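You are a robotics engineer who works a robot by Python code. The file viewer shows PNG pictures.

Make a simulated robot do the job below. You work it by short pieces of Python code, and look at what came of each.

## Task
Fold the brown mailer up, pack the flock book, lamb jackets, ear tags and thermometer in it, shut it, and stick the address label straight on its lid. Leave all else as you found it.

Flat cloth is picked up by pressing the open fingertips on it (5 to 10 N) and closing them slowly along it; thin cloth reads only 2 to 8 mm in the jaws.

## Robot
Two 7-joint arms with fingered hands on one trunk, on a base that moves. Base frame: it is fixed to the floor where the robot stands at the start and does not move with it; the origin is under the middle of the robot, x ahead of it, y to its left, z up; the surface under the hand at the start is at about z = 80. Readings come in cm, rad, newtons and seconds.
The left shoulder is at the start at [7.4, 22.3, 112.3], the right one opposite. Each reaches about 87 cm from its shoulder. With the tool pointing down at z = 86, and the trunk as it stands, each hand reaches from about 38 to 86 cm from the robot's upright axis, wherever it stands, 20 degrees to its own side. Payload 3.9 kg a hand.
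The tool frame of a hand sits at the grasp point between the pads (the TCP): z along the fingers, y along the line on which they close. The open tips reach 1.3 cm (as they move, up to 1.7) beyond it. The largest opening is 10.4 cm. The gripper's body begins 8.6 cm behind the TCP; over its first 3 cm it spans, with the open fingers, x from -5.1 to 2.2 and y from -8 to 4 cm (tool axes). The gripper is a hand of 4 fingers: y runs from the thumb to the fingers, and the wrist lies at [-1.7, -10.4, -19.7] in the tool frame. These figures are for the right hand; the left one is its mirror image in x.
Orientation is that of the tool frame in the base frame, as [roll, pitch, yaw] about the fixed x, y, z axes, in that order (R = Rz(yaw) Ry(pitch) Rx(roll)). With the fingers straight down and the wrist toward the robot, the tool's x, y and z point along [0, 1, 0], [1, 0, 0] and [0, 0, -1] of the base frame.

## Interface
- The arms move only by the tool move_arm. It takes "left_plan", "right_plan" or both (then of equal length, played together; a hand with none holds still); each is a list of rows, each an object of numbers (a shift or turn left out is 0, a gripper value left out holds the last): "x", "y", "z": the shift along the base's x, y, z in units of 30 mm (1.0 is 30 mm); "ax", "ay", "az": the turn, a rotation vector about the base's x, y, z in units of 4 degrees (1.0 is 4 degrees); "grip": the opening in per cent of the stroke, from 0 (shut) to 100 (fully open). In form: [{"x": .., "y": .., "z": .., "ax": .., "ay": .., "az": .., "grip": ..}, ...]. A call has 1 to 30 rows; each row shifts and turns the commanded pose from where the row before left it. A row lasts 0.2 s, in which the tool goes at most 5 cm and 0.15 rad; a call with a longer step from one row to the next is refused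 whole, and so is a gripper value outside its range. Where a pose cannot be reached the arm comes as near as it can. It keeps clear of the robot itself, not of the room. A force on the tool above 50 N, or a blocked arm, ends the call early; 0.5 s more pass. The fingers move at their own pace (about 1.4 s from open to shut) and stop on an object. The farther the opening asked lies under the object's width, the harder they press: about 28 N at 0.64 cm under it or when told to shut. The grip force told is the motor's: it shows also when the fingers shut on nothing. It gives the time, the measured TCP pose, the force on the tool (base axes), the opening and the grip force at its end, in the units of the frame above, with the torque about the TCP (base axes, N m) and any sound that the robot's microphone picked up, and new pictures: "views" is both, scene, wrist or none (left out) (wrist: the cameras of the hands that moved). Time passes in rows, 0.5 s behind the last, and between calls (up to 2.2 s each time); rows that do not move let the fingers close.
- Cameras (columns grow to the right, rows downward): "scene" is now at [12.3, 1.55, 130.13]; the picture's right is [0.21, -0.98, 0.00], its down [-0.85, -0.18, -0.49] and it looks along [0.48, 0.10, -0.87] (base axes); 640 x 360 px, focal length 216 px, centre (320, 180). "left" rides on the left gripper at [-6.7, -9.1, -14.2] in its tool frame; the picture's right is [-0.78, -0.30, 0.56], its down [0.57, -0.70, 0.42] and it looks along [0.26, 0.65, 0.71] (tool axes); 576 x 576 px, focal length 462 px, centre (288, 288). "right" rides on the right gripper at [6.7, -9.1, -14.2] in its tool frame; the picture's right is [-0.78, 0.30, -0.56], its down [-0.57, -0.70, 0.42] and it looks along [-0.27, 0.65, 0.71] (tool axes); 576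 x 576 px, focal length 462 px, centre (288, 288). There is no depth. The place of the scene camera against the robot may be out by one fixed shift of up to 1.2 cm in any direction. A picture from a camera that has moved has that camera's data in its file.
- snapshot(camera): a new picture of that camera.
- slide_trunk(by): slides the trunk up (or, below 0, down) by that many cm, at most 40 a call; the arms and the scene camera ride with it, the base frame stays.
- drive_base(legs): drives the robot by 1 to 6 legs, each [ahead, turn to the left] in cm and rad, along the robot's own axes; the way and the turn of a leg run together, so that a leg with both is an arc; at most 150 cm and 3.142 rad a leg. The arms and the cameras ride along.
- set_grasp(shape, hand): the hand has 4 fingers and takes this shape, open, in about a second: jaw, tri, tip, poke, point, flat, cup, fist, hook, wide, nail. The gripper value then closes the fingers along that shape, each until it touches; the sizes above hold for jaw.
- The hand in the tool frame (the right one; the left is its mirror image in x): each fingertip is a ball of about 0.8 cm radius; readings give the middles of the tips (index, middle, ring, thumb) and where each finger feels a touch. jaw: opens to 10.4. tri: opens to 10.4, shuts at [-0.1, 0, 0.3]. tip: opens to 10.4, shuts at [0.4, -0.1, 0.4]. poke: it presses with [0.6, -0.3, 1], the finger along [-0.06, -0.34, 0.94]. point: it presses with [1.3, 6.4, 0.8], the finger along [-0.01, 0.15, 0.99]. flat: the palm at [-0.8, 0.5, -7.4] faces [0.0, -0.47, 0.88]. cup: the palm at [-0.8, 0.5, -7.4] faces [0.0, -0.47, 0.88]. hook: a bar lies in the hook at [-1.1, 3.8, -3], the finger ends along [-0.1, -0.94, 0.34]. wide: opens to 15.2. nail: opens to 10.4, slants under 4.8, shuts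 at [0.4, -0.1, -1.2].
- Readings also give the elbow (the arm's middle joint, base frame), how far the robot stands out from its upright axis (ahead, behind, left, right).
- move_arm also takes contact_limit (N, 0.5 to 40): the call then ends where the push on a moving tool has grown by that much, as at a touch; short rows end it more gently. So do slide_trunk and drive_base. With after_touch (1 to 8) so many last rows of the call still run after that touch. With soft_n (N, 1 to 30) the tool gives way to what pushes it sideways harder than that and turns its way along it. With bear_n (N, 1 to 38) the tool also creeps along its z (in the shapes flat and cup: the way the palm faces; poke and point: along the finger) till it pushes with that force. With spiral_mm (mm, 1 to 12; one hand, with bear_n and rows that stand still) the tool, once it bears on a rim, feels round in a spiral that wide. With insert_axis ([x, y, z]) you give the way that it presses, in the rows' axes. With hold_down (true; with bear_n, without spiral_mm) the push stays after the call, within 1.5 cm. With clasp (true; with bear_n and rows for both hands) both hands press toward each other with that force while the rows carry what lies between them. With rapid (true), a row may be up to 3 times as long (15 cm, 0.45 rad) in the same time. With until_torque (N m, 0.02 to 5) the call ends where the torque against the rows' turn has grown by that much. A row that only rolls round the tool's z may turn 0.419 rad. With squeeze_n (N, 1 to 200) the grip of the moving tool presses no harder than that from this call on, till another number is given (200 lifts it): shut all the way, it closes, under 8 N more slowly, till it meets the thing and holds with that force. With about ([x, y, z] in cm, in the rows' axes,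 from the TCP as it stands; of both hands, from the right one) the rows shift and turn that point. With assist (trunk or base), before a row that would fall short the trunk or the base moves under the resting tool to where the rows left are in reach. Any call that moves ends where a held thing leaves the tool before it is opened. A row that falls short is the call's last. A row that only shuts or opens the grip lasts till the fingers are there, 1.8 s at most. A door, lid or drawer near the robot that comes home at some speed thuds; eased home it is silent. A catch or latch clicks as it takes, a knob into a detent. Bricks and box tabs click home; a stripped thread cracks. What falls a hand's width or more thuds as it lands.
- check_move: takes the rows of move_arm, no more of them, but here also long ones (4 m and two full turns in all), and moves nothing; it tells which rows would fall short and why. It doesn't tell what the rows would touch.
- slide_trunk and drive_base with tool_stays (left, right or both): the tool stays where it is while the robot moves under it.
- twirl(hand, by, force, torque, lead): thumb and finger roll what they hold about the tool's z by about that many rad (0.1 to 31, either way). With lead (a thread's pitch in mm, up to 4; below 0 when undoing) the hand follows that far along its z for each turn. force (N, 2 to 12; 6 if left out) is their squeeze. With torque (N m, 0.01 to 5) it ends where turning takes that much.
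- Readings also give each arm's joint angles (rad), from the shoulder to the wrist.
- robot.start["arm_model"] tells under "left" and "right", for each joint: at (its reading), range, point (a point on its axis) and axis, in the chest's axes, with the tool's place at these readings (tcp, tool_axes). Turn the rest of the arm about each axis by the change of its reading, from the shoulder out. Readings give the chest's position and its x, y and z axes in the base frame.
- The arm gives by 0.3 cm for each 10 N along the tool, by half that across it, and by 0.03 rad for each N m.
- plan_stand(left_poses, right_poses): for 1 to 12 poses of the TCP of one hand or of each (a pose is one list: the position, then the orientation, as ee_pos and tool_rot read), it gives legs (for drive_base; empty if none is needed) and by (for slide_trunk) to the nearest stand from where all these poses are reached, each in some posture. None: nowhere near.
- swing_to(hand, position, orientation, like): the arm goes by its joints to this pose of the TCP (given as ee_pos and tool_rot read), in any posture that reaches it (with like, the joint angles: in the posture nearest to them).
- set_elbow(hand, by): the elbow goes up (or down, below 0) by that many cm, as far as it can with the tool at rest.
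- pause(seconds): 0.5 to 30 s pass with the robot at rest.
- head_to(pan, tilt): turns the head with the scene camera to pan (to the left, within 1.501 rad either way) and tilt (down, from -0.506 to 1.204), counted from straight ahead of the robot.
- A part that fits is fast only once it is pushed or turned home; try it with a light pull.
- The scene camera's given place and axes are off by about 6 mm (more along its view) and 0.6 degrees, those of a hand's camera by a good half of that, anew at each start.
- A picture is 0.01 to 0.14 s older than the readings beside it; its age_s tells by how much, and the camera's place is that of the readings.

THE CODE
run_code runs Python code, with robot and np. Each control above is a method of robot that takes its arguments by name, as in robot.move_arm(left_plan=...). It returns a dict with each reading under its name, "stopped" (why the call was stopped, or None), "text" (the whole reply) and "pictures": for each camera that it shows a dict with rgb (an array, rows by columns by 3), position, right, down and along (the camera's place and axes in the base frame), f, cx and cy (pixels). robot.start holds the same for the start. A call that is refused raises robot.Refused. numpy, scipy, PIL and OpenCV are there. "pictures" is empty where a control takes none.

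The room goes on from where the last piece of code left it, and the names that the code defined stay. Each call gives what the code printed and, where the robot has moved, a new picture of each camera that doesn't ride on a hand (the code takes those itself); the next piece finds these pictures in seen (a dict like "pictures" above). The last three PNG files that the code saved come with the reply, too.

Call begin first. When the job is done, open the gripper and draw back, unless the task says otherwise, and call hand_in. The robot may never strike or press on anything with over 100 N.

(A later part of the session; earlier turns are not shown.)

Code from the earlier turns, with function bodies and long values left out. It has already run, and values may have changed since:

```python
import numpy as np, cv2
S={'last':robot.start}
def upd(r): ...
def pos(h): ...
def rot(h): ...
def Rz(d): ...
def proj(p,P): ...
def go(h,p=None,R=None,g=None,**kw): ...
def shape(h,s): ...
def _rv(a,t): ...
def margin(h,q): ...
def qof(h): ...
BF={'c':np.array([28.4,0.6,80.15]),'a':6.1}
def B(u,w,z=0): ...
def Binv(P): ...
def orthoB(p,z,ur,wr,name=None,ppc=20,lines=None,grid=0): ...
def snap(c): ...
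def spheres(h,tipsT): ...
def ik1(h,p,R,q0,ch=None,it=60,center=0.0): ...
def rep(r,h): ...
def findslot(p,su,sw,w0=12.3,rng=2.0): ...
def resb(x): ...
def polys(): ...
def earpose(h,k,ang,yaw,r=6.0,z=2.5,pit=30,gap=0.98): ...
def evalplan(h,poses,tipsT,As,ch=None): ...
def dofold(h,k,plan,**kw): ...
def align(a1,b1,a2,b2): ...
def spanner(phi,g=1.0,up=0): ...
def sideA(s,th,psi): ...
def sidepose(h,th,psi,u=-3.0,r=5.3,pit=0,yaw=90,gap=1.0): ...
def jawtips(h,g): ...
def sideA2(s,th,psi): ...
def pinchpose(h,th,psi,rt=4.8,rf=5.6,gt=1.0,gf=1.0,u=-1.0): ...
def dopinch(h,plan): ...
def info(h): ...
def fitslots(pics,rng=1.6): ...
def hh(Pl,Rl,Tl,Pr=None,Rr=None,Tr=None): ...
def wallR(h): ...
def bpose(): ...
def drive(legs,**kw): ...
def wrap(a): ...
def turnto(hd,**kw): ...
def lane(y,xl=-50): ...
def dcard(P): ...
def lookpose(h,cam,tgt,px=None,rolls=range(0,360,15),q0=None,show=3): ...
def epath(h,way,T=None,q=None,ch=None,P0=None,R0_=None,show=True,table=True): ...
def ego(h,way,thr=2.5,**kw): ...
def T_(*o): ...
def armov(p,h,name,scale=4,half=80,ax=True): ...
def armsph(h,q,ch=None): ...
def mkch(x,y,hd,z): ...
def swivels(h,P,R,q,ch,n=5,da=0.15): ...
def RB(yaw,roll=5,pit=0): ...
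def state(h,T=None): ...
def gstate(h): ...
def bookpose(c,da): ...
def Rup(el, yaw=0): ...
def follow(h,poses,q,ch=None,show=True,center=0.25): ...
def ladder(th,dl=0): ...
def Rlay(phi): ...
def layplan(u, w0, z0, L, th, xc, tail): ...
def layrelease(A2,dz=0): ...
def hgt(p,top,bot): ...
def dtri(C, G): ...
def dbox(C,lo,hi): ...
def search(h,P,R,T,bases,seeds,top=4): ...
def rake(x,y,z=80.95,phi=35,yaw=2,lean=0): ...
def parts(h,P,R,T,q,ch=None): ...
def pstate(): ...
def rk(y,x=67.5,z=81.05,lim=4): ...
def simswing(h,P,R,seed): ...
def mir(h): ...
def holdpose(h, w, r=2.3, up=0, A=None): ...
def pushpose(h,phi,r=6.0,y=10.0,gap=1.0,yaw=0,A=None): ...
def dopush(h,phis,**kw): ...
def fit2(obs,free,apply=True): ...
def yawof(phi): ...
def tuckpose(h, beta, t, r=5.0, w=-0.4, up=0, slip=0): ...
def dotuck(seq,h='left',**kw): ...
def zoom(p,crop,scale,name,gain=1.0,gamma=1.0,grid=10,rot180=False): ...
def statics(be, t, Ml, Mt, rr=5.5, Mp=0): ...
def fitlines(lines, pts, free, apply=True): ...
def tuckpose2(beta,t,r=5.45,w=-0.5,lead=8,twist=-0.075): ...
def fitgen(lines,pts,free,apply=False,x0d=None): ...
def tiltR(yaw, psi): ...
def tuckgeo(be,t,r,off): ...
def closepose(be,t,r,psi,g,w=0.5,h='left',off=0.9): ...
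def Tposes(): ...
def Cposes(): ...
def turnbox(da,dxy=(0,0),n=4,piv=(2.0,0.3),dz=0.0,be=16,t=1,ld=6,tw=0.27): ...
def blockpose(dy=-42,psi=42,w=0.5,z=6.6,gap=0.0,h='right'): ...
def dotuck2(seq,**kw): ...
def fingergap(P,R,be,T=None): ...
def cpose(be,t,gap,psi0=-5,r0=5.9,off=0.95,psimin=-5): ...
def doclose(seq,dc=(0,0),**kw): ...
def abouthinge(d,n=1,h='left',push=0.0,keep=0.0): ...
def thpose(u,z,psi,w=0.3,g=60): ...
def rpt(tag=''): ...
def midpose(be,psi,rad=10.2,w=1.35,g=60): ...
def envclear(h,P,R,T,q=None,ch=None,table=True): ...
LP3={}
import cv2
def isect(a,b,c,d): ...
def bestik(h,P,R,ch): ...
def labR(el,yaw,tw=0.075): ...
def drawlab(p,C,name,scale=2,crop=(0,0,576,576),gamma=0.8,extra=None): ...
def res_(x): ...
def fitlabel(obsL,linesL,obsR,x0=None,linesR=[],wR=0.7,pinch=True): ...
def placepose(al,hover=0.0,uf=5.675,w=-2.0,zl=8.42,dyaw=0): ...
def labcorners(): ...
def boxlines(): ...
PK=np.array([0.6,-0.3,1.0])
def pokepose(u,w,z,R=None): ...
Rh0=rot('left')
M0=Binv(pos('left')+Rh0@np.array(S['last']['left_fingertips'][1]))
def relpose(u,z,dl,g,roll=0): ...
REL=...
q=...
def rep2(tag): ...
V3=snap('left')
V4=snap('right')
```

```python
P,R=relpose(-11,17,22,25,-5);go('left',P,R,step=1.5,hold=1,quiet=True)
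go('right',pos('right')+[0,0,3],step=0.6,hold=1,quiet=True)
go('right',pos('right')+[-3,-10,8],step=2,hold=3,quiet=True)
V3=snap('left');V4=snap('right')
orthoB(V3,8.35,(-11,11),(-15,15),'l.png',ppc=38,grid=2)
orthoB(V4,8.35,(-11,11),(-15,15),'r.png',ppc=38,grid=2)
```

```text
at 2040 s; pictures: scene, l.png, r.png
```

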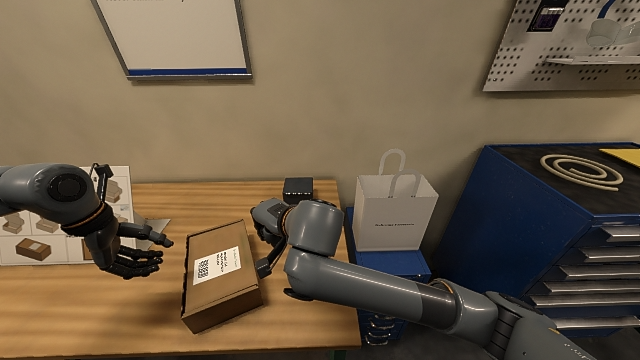

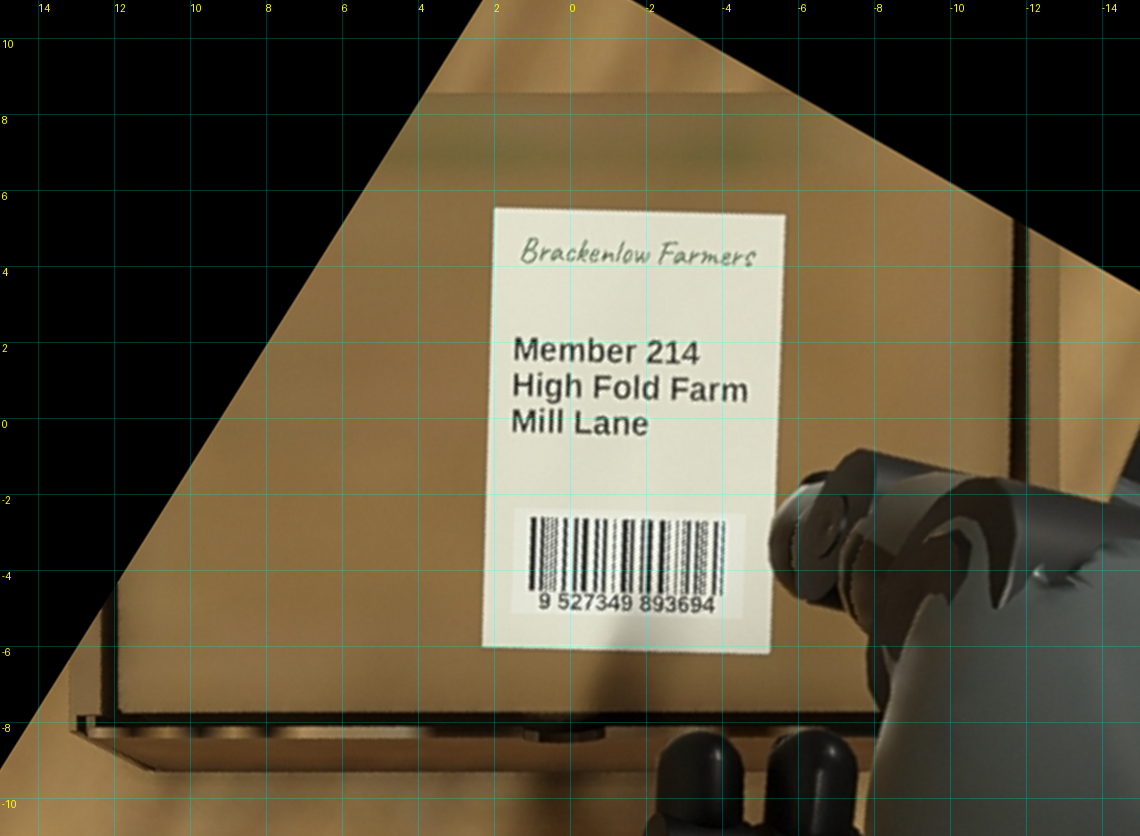

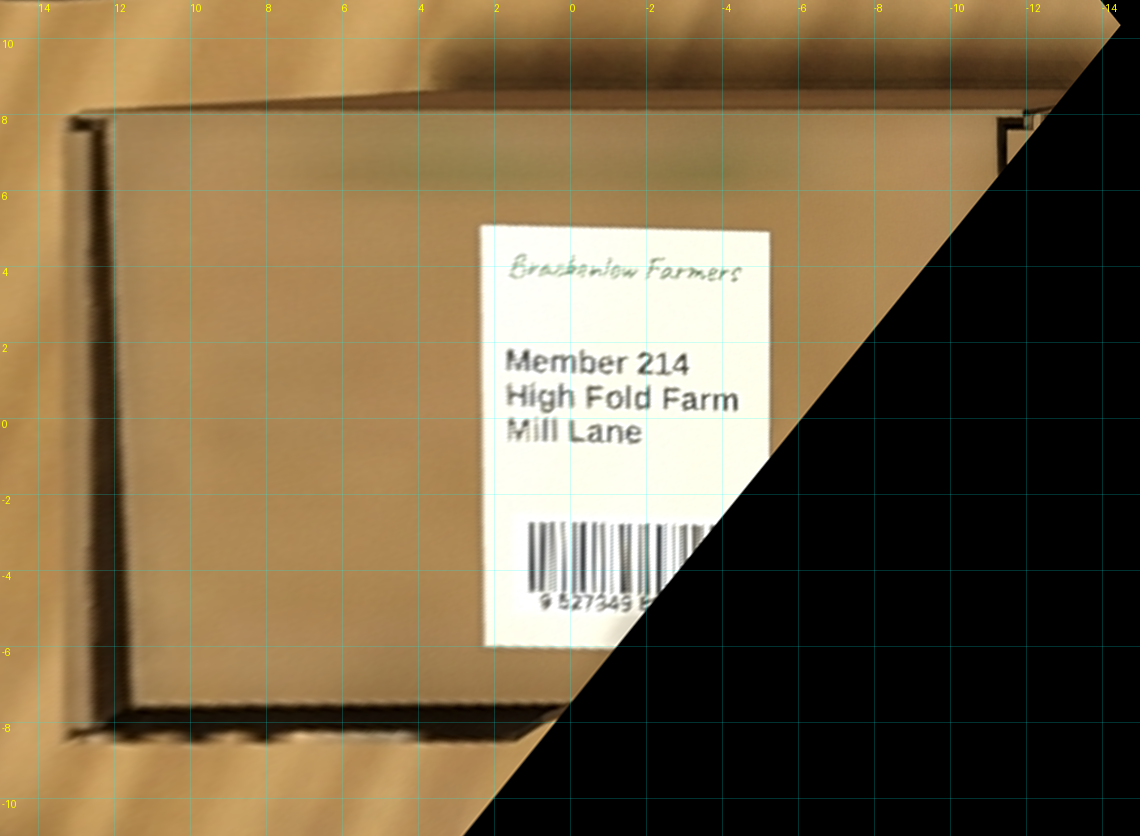

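```python
def labmeas(p,z=8.35,ppc=40):
    I=np.array(orthoB(p,z,(-10,10),(-8,5),None,ppc=ppc).convert('RGB')).astype(float)
    m=((I[...,2]>120)&(I[...,2]>0.72*I[...,0])).astype(np.uint8)
    m=cv2.morphologyEx(m,cv2.MORPH_CLOSE,np.ones((25,25),np.uint8))
    cs,_=cv2.findContours(m,cv2.RETR_EXTERNAL,cv2.CHAIN_APPROX_NONE);c=max(cs,key=cv2.contourArea)[:,0,:]
    u=10-c[:,1]/ppc;w=5-c[:,0]/ppc
    out={}
    for nm,sel,x,y in [('far',(u>4.3)&(w<1.2)&(w>-4.5),w,u),('near',(u<-5)&(w<1.5)&(w>-3),w,u),('left',(w>1.2)&(abs(u)<4.3),u,w)]:
        if sel.sum()>20: k=np.polyfit(x[sel],y[sel],1);out[nm]=(round(float(np.polyval(k,-2 if nm!='left' else 0)),2),round(float(np.degrees(np.arctan(k[0]))),2))
    return out
print(labmeas(V3));A0=V3
go('right',*pokepose(0,-3.6,11),step=2,hold=1,quiet=True)
go('right',*pokepose(0,-3.6,8.9),step=0.5,hold=2,quiet=True)
r=robot.move_arm(right_plan=[{'z':-0.07/3}]*16,contact_limit=0.9);upd(r);print(r['stopped'],Binv(pos('right')+rot('right')@PK),r['right_contact_force'],r.get('right_touch'))
d=Rz(BF['a'])[:,0]*0.06/3
r=robot.move_arm(right_plan=[{'x':0.0}]*4+[{'x':float(d[0]),'y':float(d[1])}]*9+[{'x':0.0}]*4,bear_n=1.5);upd(r);print(r['stopped'],Binv(pos('right')+rot('right')@PK),np.array(r['right_mean force'])@Rz(BF['a']),r['right_fingertips'][0])
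go('right',pos('right')+[0,0,3],step=0.6,hold=1,quiet=True)
go('right',pos('right')+[-3,-9,6],step=2,hold=3,quiet=True)
V3=snap('left');print(labmeas(V3))
orthoB(V3,8.35,(-11,11),(-15,15),'l.png',ppc=38,grid=2)
```

```text
{'far': (5.45, 1.5), 'near': (-6.1, 1.11), 'left': (2.16, -1.55)}
stopped in row 12 (right hand): the force on the tool changed by as much as was asked; the commanded pose now lies on the row's line, as far along as the tool got [ 0.14 -3.54  8.23] [0.4, 0.5, 1.6] [[0.89, 0.07, 1.21], None, None, None]
None [ 0.67 -3.7   8.23] [-0.6   0.06  1.71] [0.74, 0.02, 0.31]
{'far': (5.46, 1.51), 'near': (-6.09, 1.01), 'left': (2.16, -1.54)}
at 2053 s; pictures: scene, l.png
```

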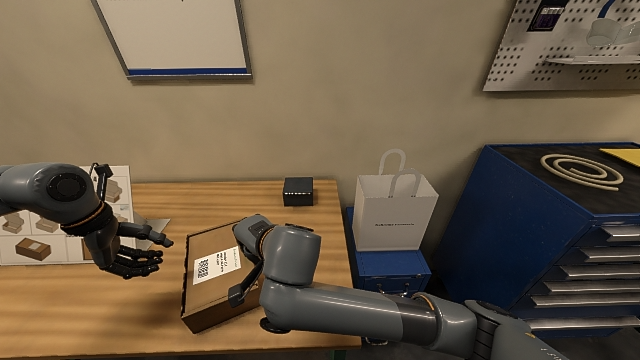

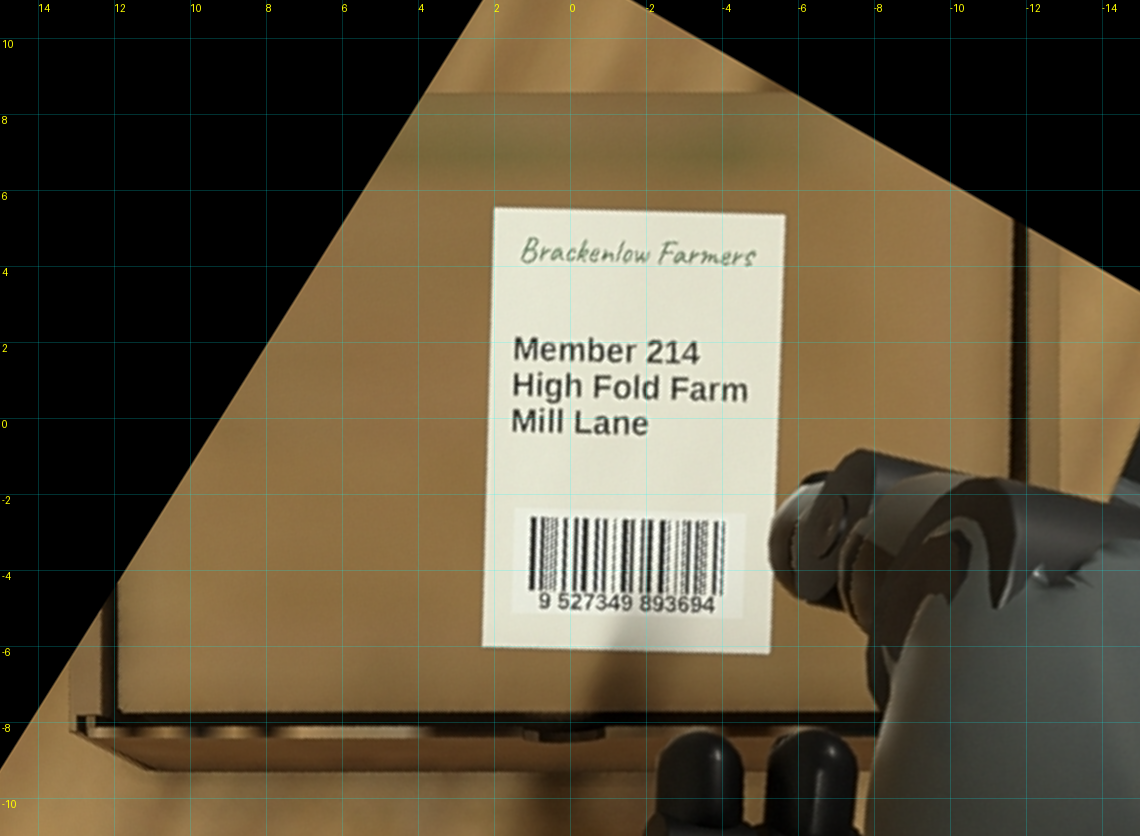

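```python
def pressat(u,w,F=9):
    go('right',*pokepose(u,w,9.8),step=1.5,hold=1,quiet=True)
    go('right',*pokepose(u,w,8.55),step=0.4,hold=1,quiet=True)
    r=upd(robot.move_arm(right_plan=[{'x':0.0}]*12,bear_n=F))
    print((u,w),r['stopped'],Binv(pos('right')+rot('right')@PK),np.round(np.array(r['right_mean force'])@Rz(BF['a']),1),r['right_contact_force'],r['right_fingertips'][0],[l for l in r['text'].split('\n') if 'heard' in l])
    go('right',pos('right')+[0,0,1.6],step=0.5,quiet=True)
go('left',pos('left')+Rz(BF['a'])@np.array([-3,1,3]),step=2,quiet=True)
print(hh(pos('left'),rot('left'),S['last']['left_fingertips'],*pokepose(-4.8,0.8,8.3)))
go('right',*pokepose(0,-3,13),step=2,quiet=True)
for u,w in [(-0.4,-1.8),(3.8,0.6),(3.7,-4.3),(-0.4,-4.2),(-4.5,-4.0),(-4.5,-1.7),(-4.4,0.8),(-0.3,0.7),(3.8,-1.9)]: pressat(u,w)
go('right',pos('right')+[0,0,2],step=1,quiet=True)
go('right',pos('right')+[-3,-9,6],step=2,hold=3,quiet=True)
V3=snap('left');V4=snap('right');print(labmeas(V3))
orthoB(V3,8.35,(-11,11),(-15,15),'l.png',ppc=38,grid=2);zoom(V4,(0,0,576,576),2,'r.png',grid=0)
```

```text
(5.8, 'thT', 'palm')
(-0.4, -1.8) None [-0.59 -1.61  8.18] [0.6 0.3 7.5] [1.8, 0.9, 9.2] [0.74, 0.02, 0.31] []
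(3.8, 0.6) None [3.85 0.67 8.17] [ 1.  -0.   8.1] [0.2, -0.8, 9.5] [0.74, 0.02, 0.31] []
(3.7, -4.3) None [ 3.89 -4.28  8.3 ] [ 1.  -0.2  8.1] [-0.2, -0.2, 9.0] [0.74, 0.02, 0.31] []
(-0.4, -4.2) None [-0.23 -4.36  8.19] [1.4 0.7 7.9] [1.6, -1.1, 9.5] [0.74, 0.02, 0.31] []
(-4.5, -4.0) None [-4.53 -3.89  8.02] [ 0.7 -0.3  7.4] [-0.3, -1.4, 9.4] [0.74, 0.02, 0.31] []
(-4.5, -1.7) None [-4.33 -1.33  8.  ] [1.2 0.1 8. ] [0.5, -1.3, 8.1] [0.64, 0.03, 0.36] []
(-4.4, 0.8) None [-4.41  0.84  7.95] [ 1.1 -0.3  7.5] [-0.6, -1.3, 10.7] [0.64, 0.03, 0.36] []
(-0.3, 0.7) None [-0.37  0.73  8.13] [1.  0.5 7.7] [0.1, -0.9, 8.0] [0.64, 0.03, 0.36] []
(3.8, -1.9) None [ 3.78 -1.9   8.31] [ 1.3 -0.3  8. ] [1.1, -1.5, 7.7] [0.64, 0.03, 0.36] []
{'far': (5.45, 1.45), 'near': (-6.21, 1.47), 'left': (2.1, -1.61)}
at 2114 s; pictures: scene, l.png, r.png
```

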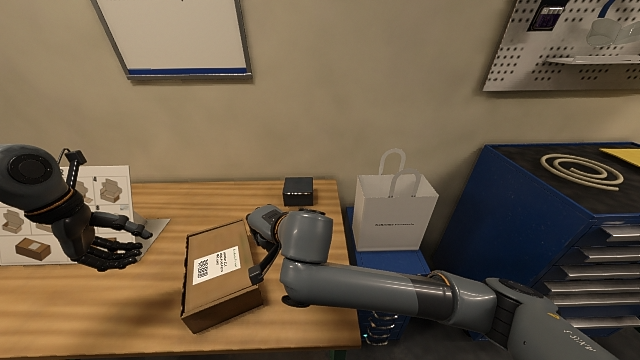

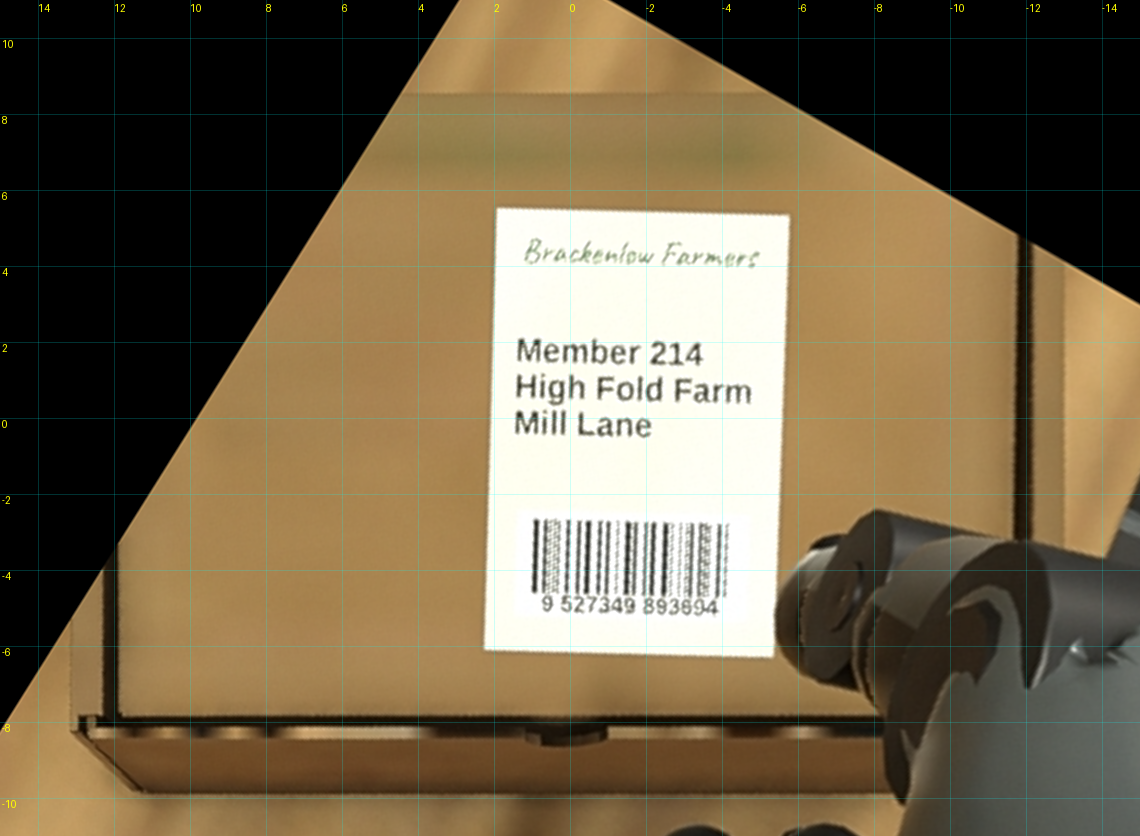

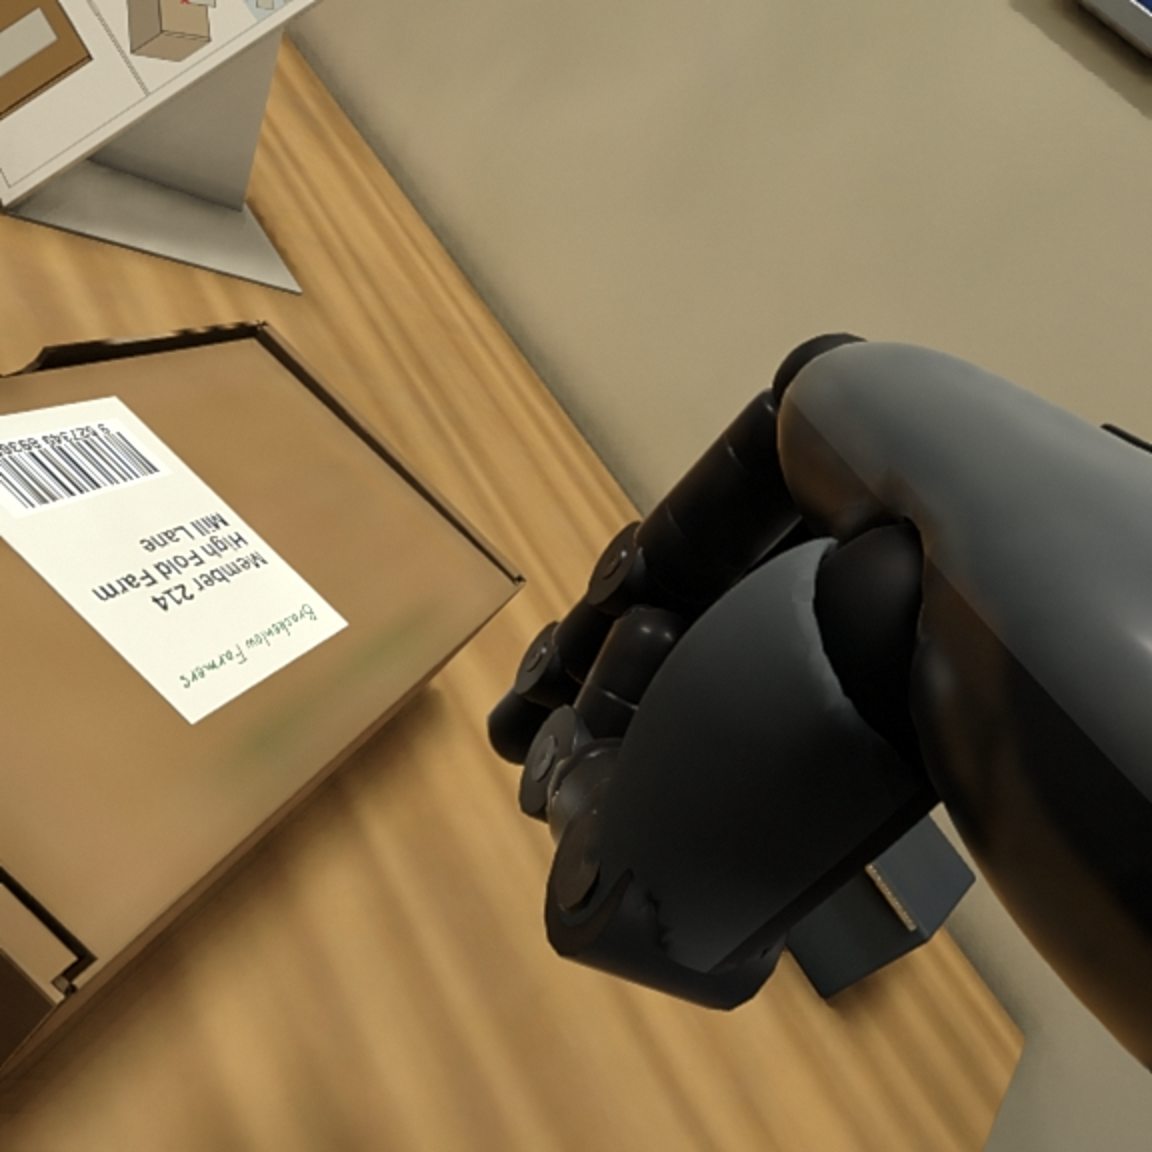

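```python
A1=V3
go('right',*pokepose(0,-2,11),step=2,hold=1,quiet=True)
go('right',*pokepose(0,-2,8.5),step=0.4,hold=1,quiet=True)
upd(robot.move_arm(right_plan=[{'x':0.0}]*8,bear_n=4))
d=Rz(BF['a'])[:,0]*0.1/3
for i in range(2):
    r=upd(robot.move_arm(right_plan=[{'x':float(d[0]),'y':float(d[1])}]*6+[{'x':0.0}]*2,bear_n=4));print(r['stopped'],Binv(pos('right')+rot('right')@PK),np.array(r['right_mean force'])@Rz(BF['a']),np.array(r['right_contact_force'])@Rz(BF['a']),r['right_fingertips'][0])
go('right',pos('right')+[0,0,3],step=0.6,hold=1,quiet=True)
go('right',pos('right')+[-3,-9,6],step=2,hold=3,quiet=True)
V3=snap('left');print(labmeas(A1),labmeas(V3))
orthoB(V3,8.35,(-11,11),(-15,15),'l.png',ppc=38,grid=2)
```

```text
None [ 0.42 -2.04  8.03] [-1.53  0.09  3.65] [-1.97 -0.04  3.7 ] [0.64, 0.03, 0.36]
None [ 0.96 -2.04  8.04] [-1.56 -0.59  3.92] [-2.53 -0.35  4.3 ] [0.63, 0.11, 0.26]
{'far': (5.45, 1.45), 'near': (-6.21, 1.47), 'left': (2.1, -1.61)} {'far': (5.44, 1.46), 'near': (-6.2, 1.47), 'left': (2.1, -1.65)}
at 2127 s; pictures: scene, l.png
```

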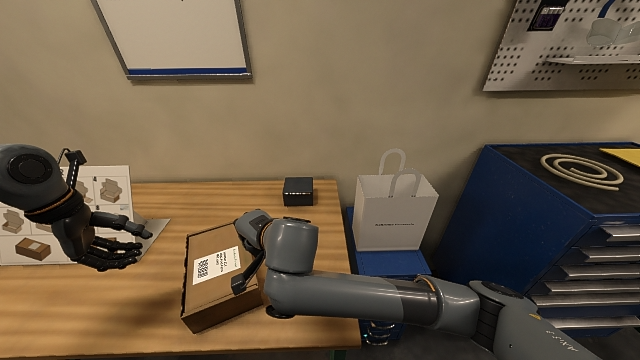

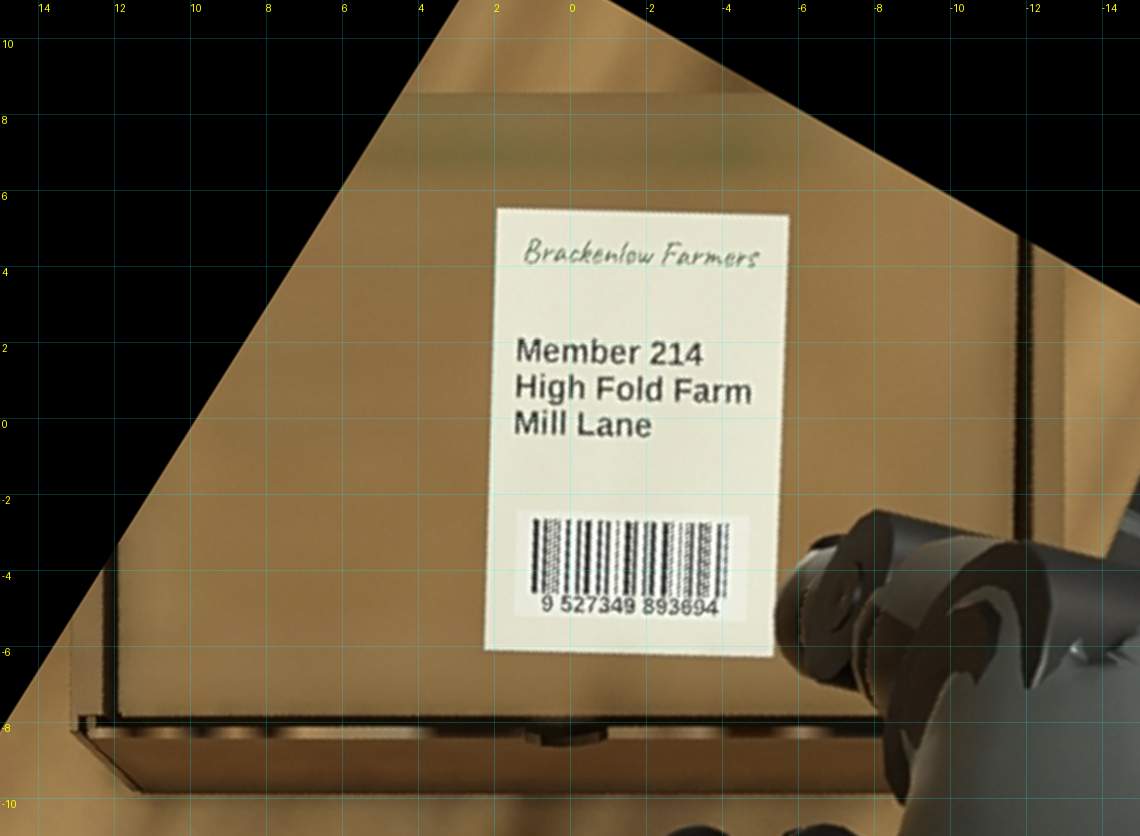

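```python
go('left',pos('left')+Rz(BF['a'])@np.array([-2,1,2.5]),step=2,hold=3,quiet=True)
A2=snap('left');print(hh(pos('left'),rot('left'),S['last']['left_fingertips'],*pokepose(-6.9,-3.6,8.0)),hh(pos('left'),rot('left'),S['last']['left_fingertips'],*pokepose(-6.9,-3.6,11)))
go('right',*pokepose(-3,-4,12),step=2,quiet=True)
go('right',*pokepose(-6.85,-3.6,9.6),step=1,hold=2,quiet=True)
go('right',*pokepose(-6.85,-3.6,8.3),step=0.3,hold=2,quiet=True)
r=upd(robot.move_arm(right_plan=[{'x':0.0}]*8,bear_n=2.5));print(Binv(pos('right')+rot('right')@PK),r['right_mean force'],Binv(pos('right')+rot('right')@np.array(r['right_touch'][0])) if r.get('right_touch') else None)
A3=snap('left')
d=Rz(BF['a'])[:,0]*0.08/3
for i in range(3):
    r=upd(robot.move_arm(right_plan=[{'x':float(d[0]),'y':float(d[1])}]*5+[{'x':0.0}]*2,bear_n=2.5));print(r['stopped'],Binv(pos('right')+rot('right')@PK),np.array(r['right_mean force'])@Rz(BF['a']),np.array(r['right_contact_force'])@Rz(BF['a']),r['right_fingertips'][0])
A4=snap('left')
go('right',pos('right')+[0,0,3],step=0.6,hold=1,quiet=True)
go('right',pos('right')+[0,-15,6],step=2,hold=3,quiet=True)
V3=snap('left');print(labmeas(A2),labmeas(V3))
orthoB(A3,8.1,(-11,3),(-10,6),'r.png',ppc=50,grid=2);orthoB(A4,8.1,(-11,3),(-10,6),'s.png',ppc=50,grid=2)
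orthoB(V3,8.35,(-11,11),(-15,15),'l.png',ppc=38,grid=2)
```

```text
(8.2, 'midT', 'idxK') (6.6, 'thT', 'idxK')
[-6.88 -3.62  7.96] [0.12, -0.21, 1.61] [-7.45 -3.29  7.97]
None [-6.54 -3.6   7.97] [-1.49 -0.48  2.85] [-1.47 -0.14  2.5 ] [0.68, -0.04, 0.36]
None [-5.92 -3.72  7.92] [-2.21 -0.32  2.63] [-2.25 -0.47  0.7 ] [0.68, -0.04, 0.36]
None [-5.84 -3.69  7.97] [-1.4  -0.03  2.91] [-1.63  0.25  2.3 ] [0.73, -0.13, 0.34]
{'far': (5.36, 1.56), 'near': (-6.27, 1.47), 'left': (1.96, -1.67)} {'far': (6.05, 0.44), 'near': (-5.58, 0.36), 'left': (1.99, -0.59)}
at 2144 s; pictures: scene, r.png, s.png, l.png
```

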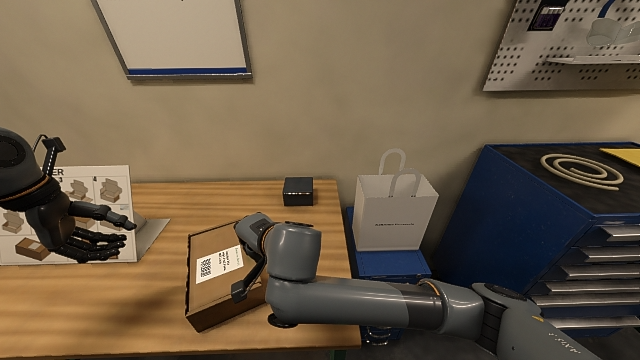

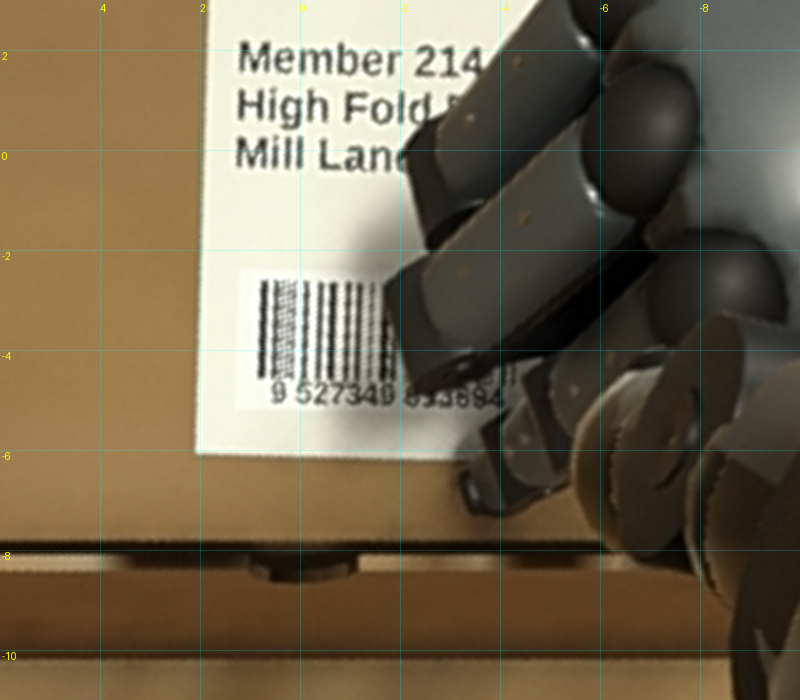

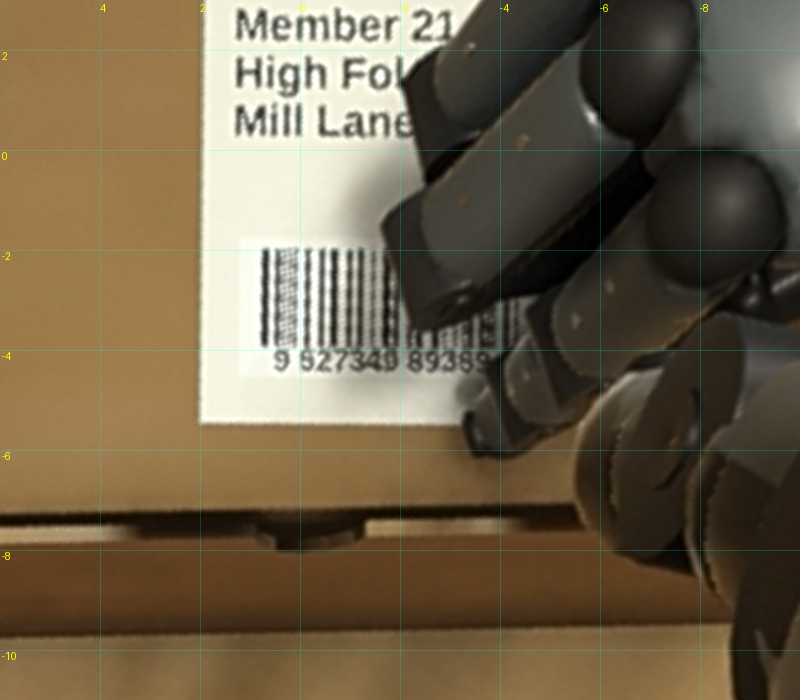

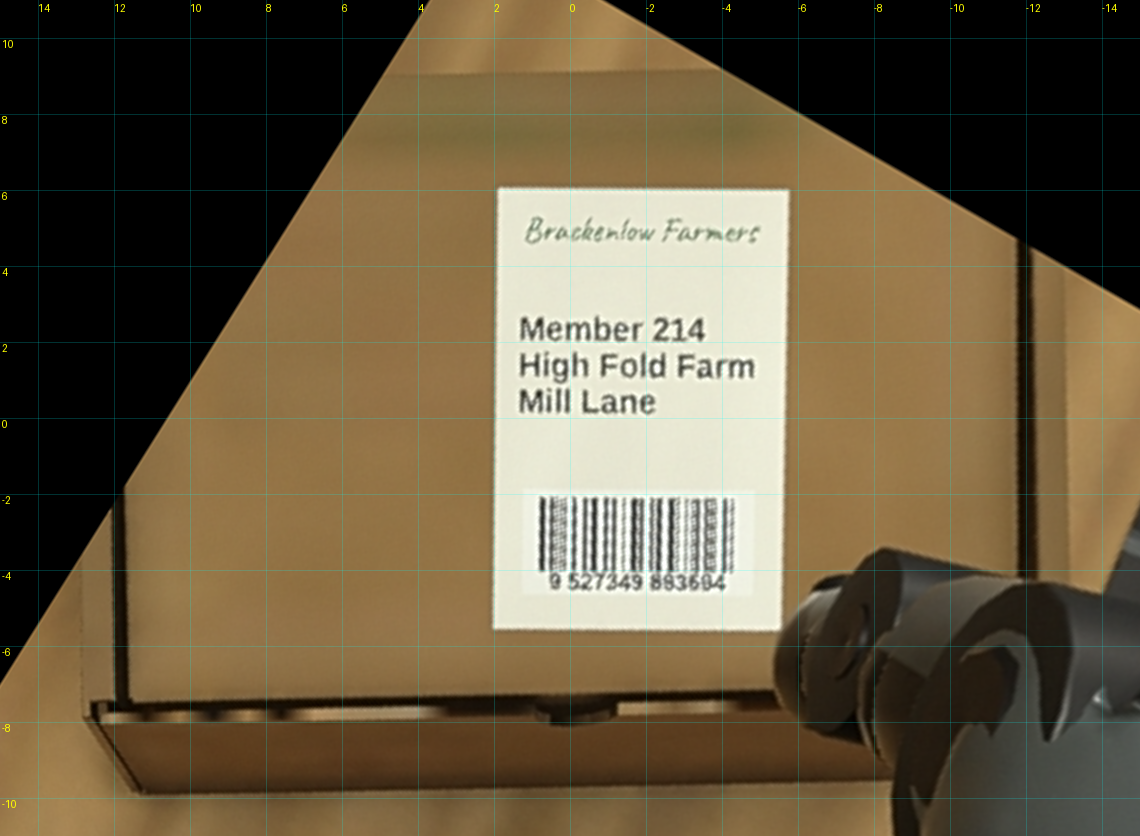

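```python
go('right',pos('right')+[0,-8,8],step=2,quiet=True)
shape('right','jaw')
go('left',pos('left')+[0,2,8],step=2,quiet=True,g=100,squeeze_n=200)
drive([[-24,0]]);print(bpose(),pos('left'),pos('right'),S['last']['left_opening'],S['last']['right_opening'])
r=upd(robot.pause(seconds=20))
ps=snap('scene');zoom(ps,(0,0,640,360),2,'s.png',grid=0)
V4=snap('right');zoom(V4,(0,0,576,576),2,'r.png',grid=0)
V3=snap('left');zoom(V3,(0,0,576,576),2,'l.png',grid=0)
for k in('pTFL','pTFR','pTBL','pTBR','pBFL','pBFR'): print(k,np.round(proj(ps,LP3[k])*2,0))
```

```text
right jaw [[1.23, 5.65, 0.42], [-1.08, 5.32, 0.51], [-3.36, 5.18, 0.12], [0.0, -5.86, 0.21]] []
base [-41.91 -28.69  -0.01] None []
[-41.91 -28.69  -0.01] [  4.98  12.95 112.68] [  4.97 -22.33 106.07] 9.65 10.13
pTFL [577. 326.]
pTFR [626. 325.]
pTBL [581. 305.]
pTBR [626. 305.]
pBFL [580. 350.]
pBFR [626. 350.]
at 2172 s; pictures: scene, s.png, r.png, l.png
```

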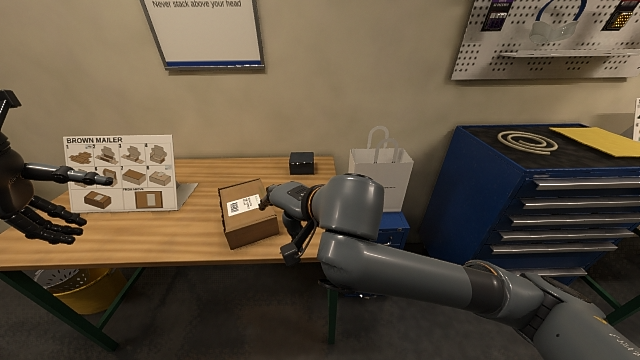

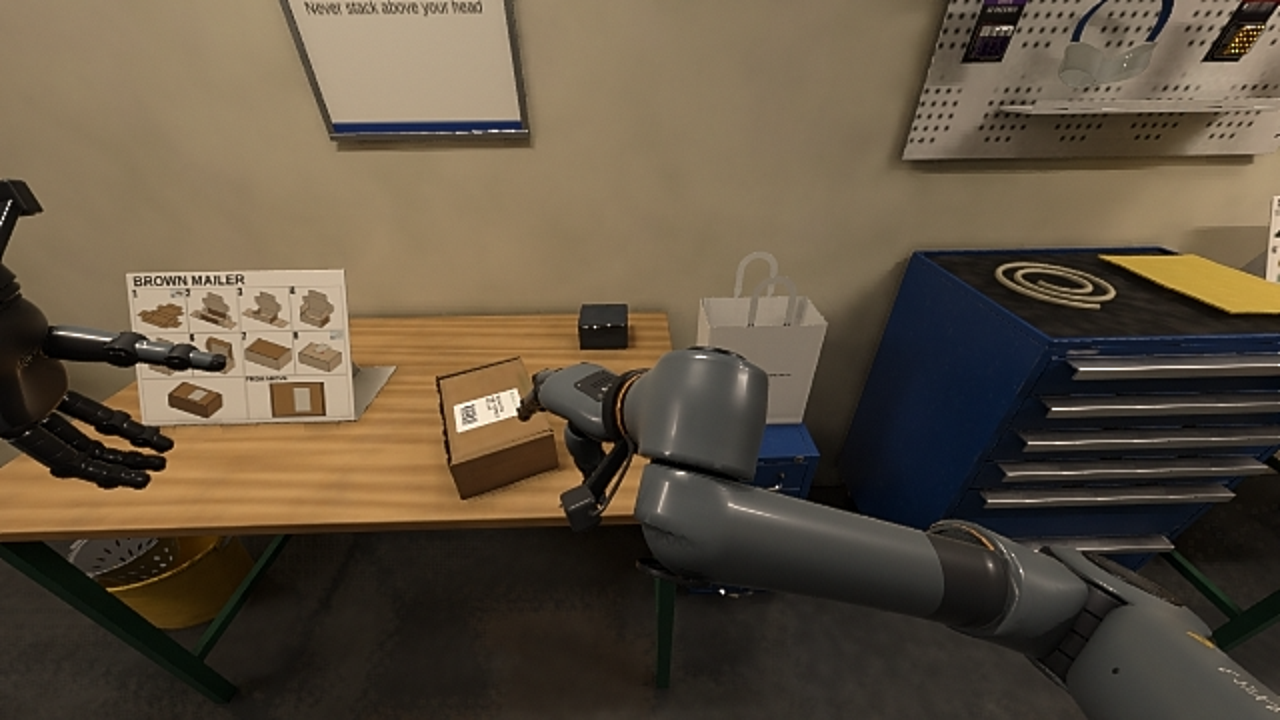

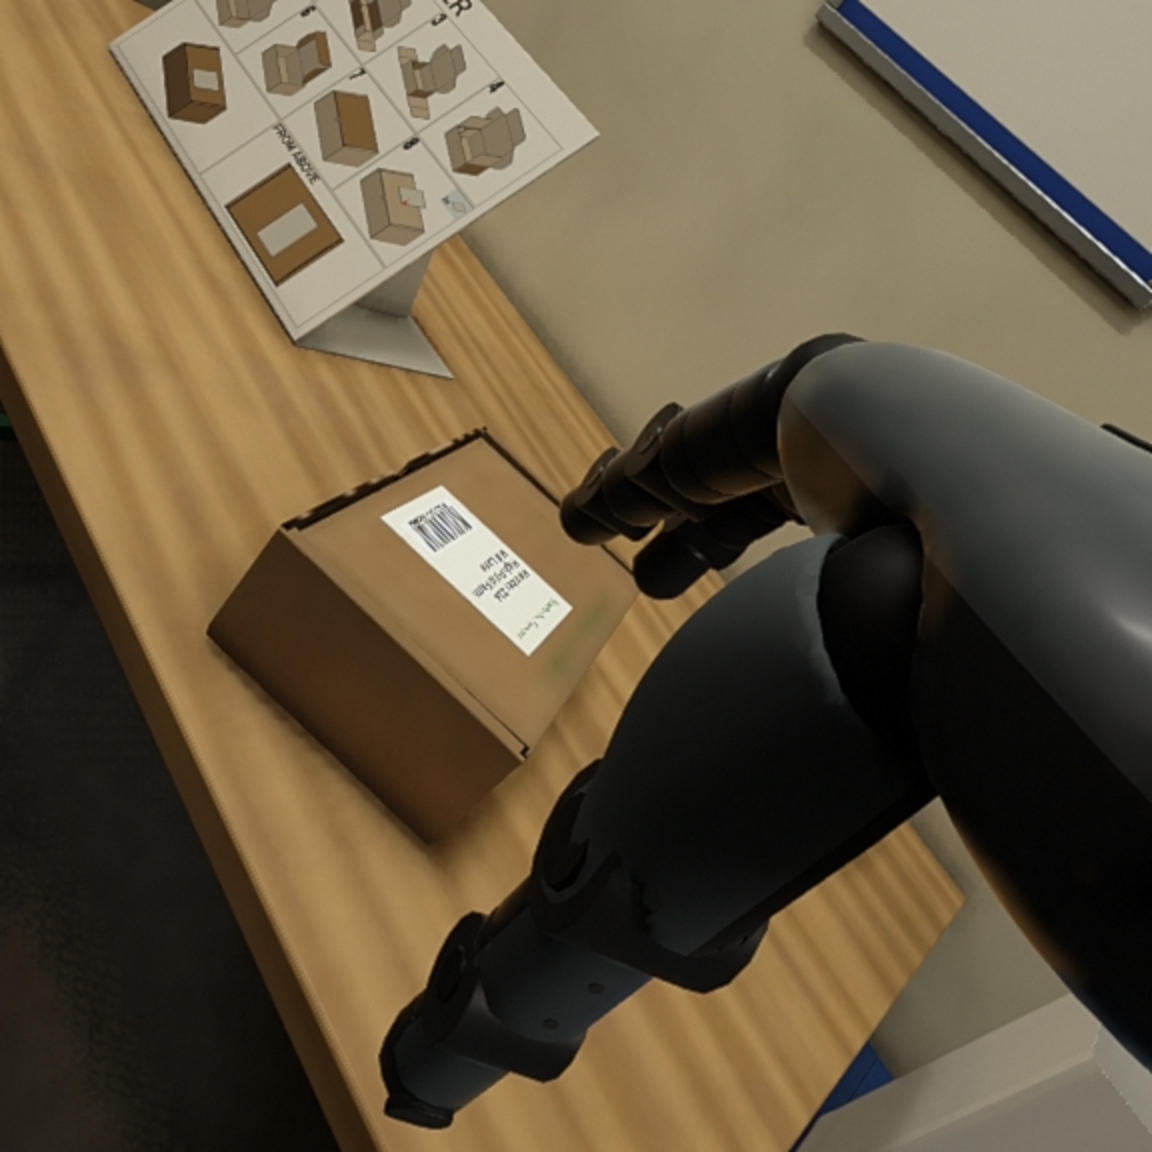

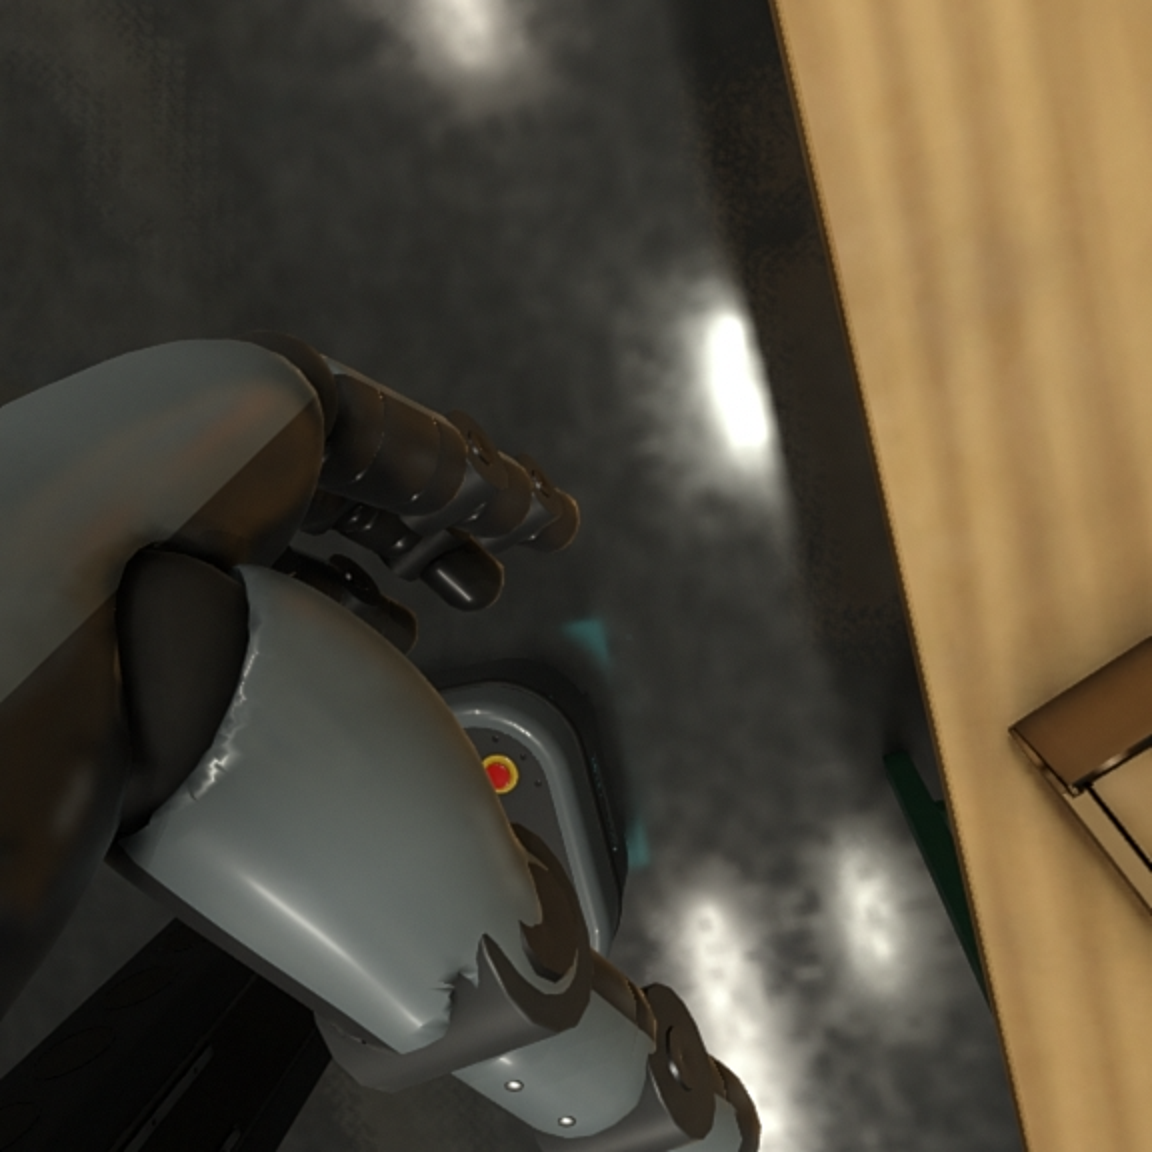

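Request:
hand_in()

```text
Handed in.
```

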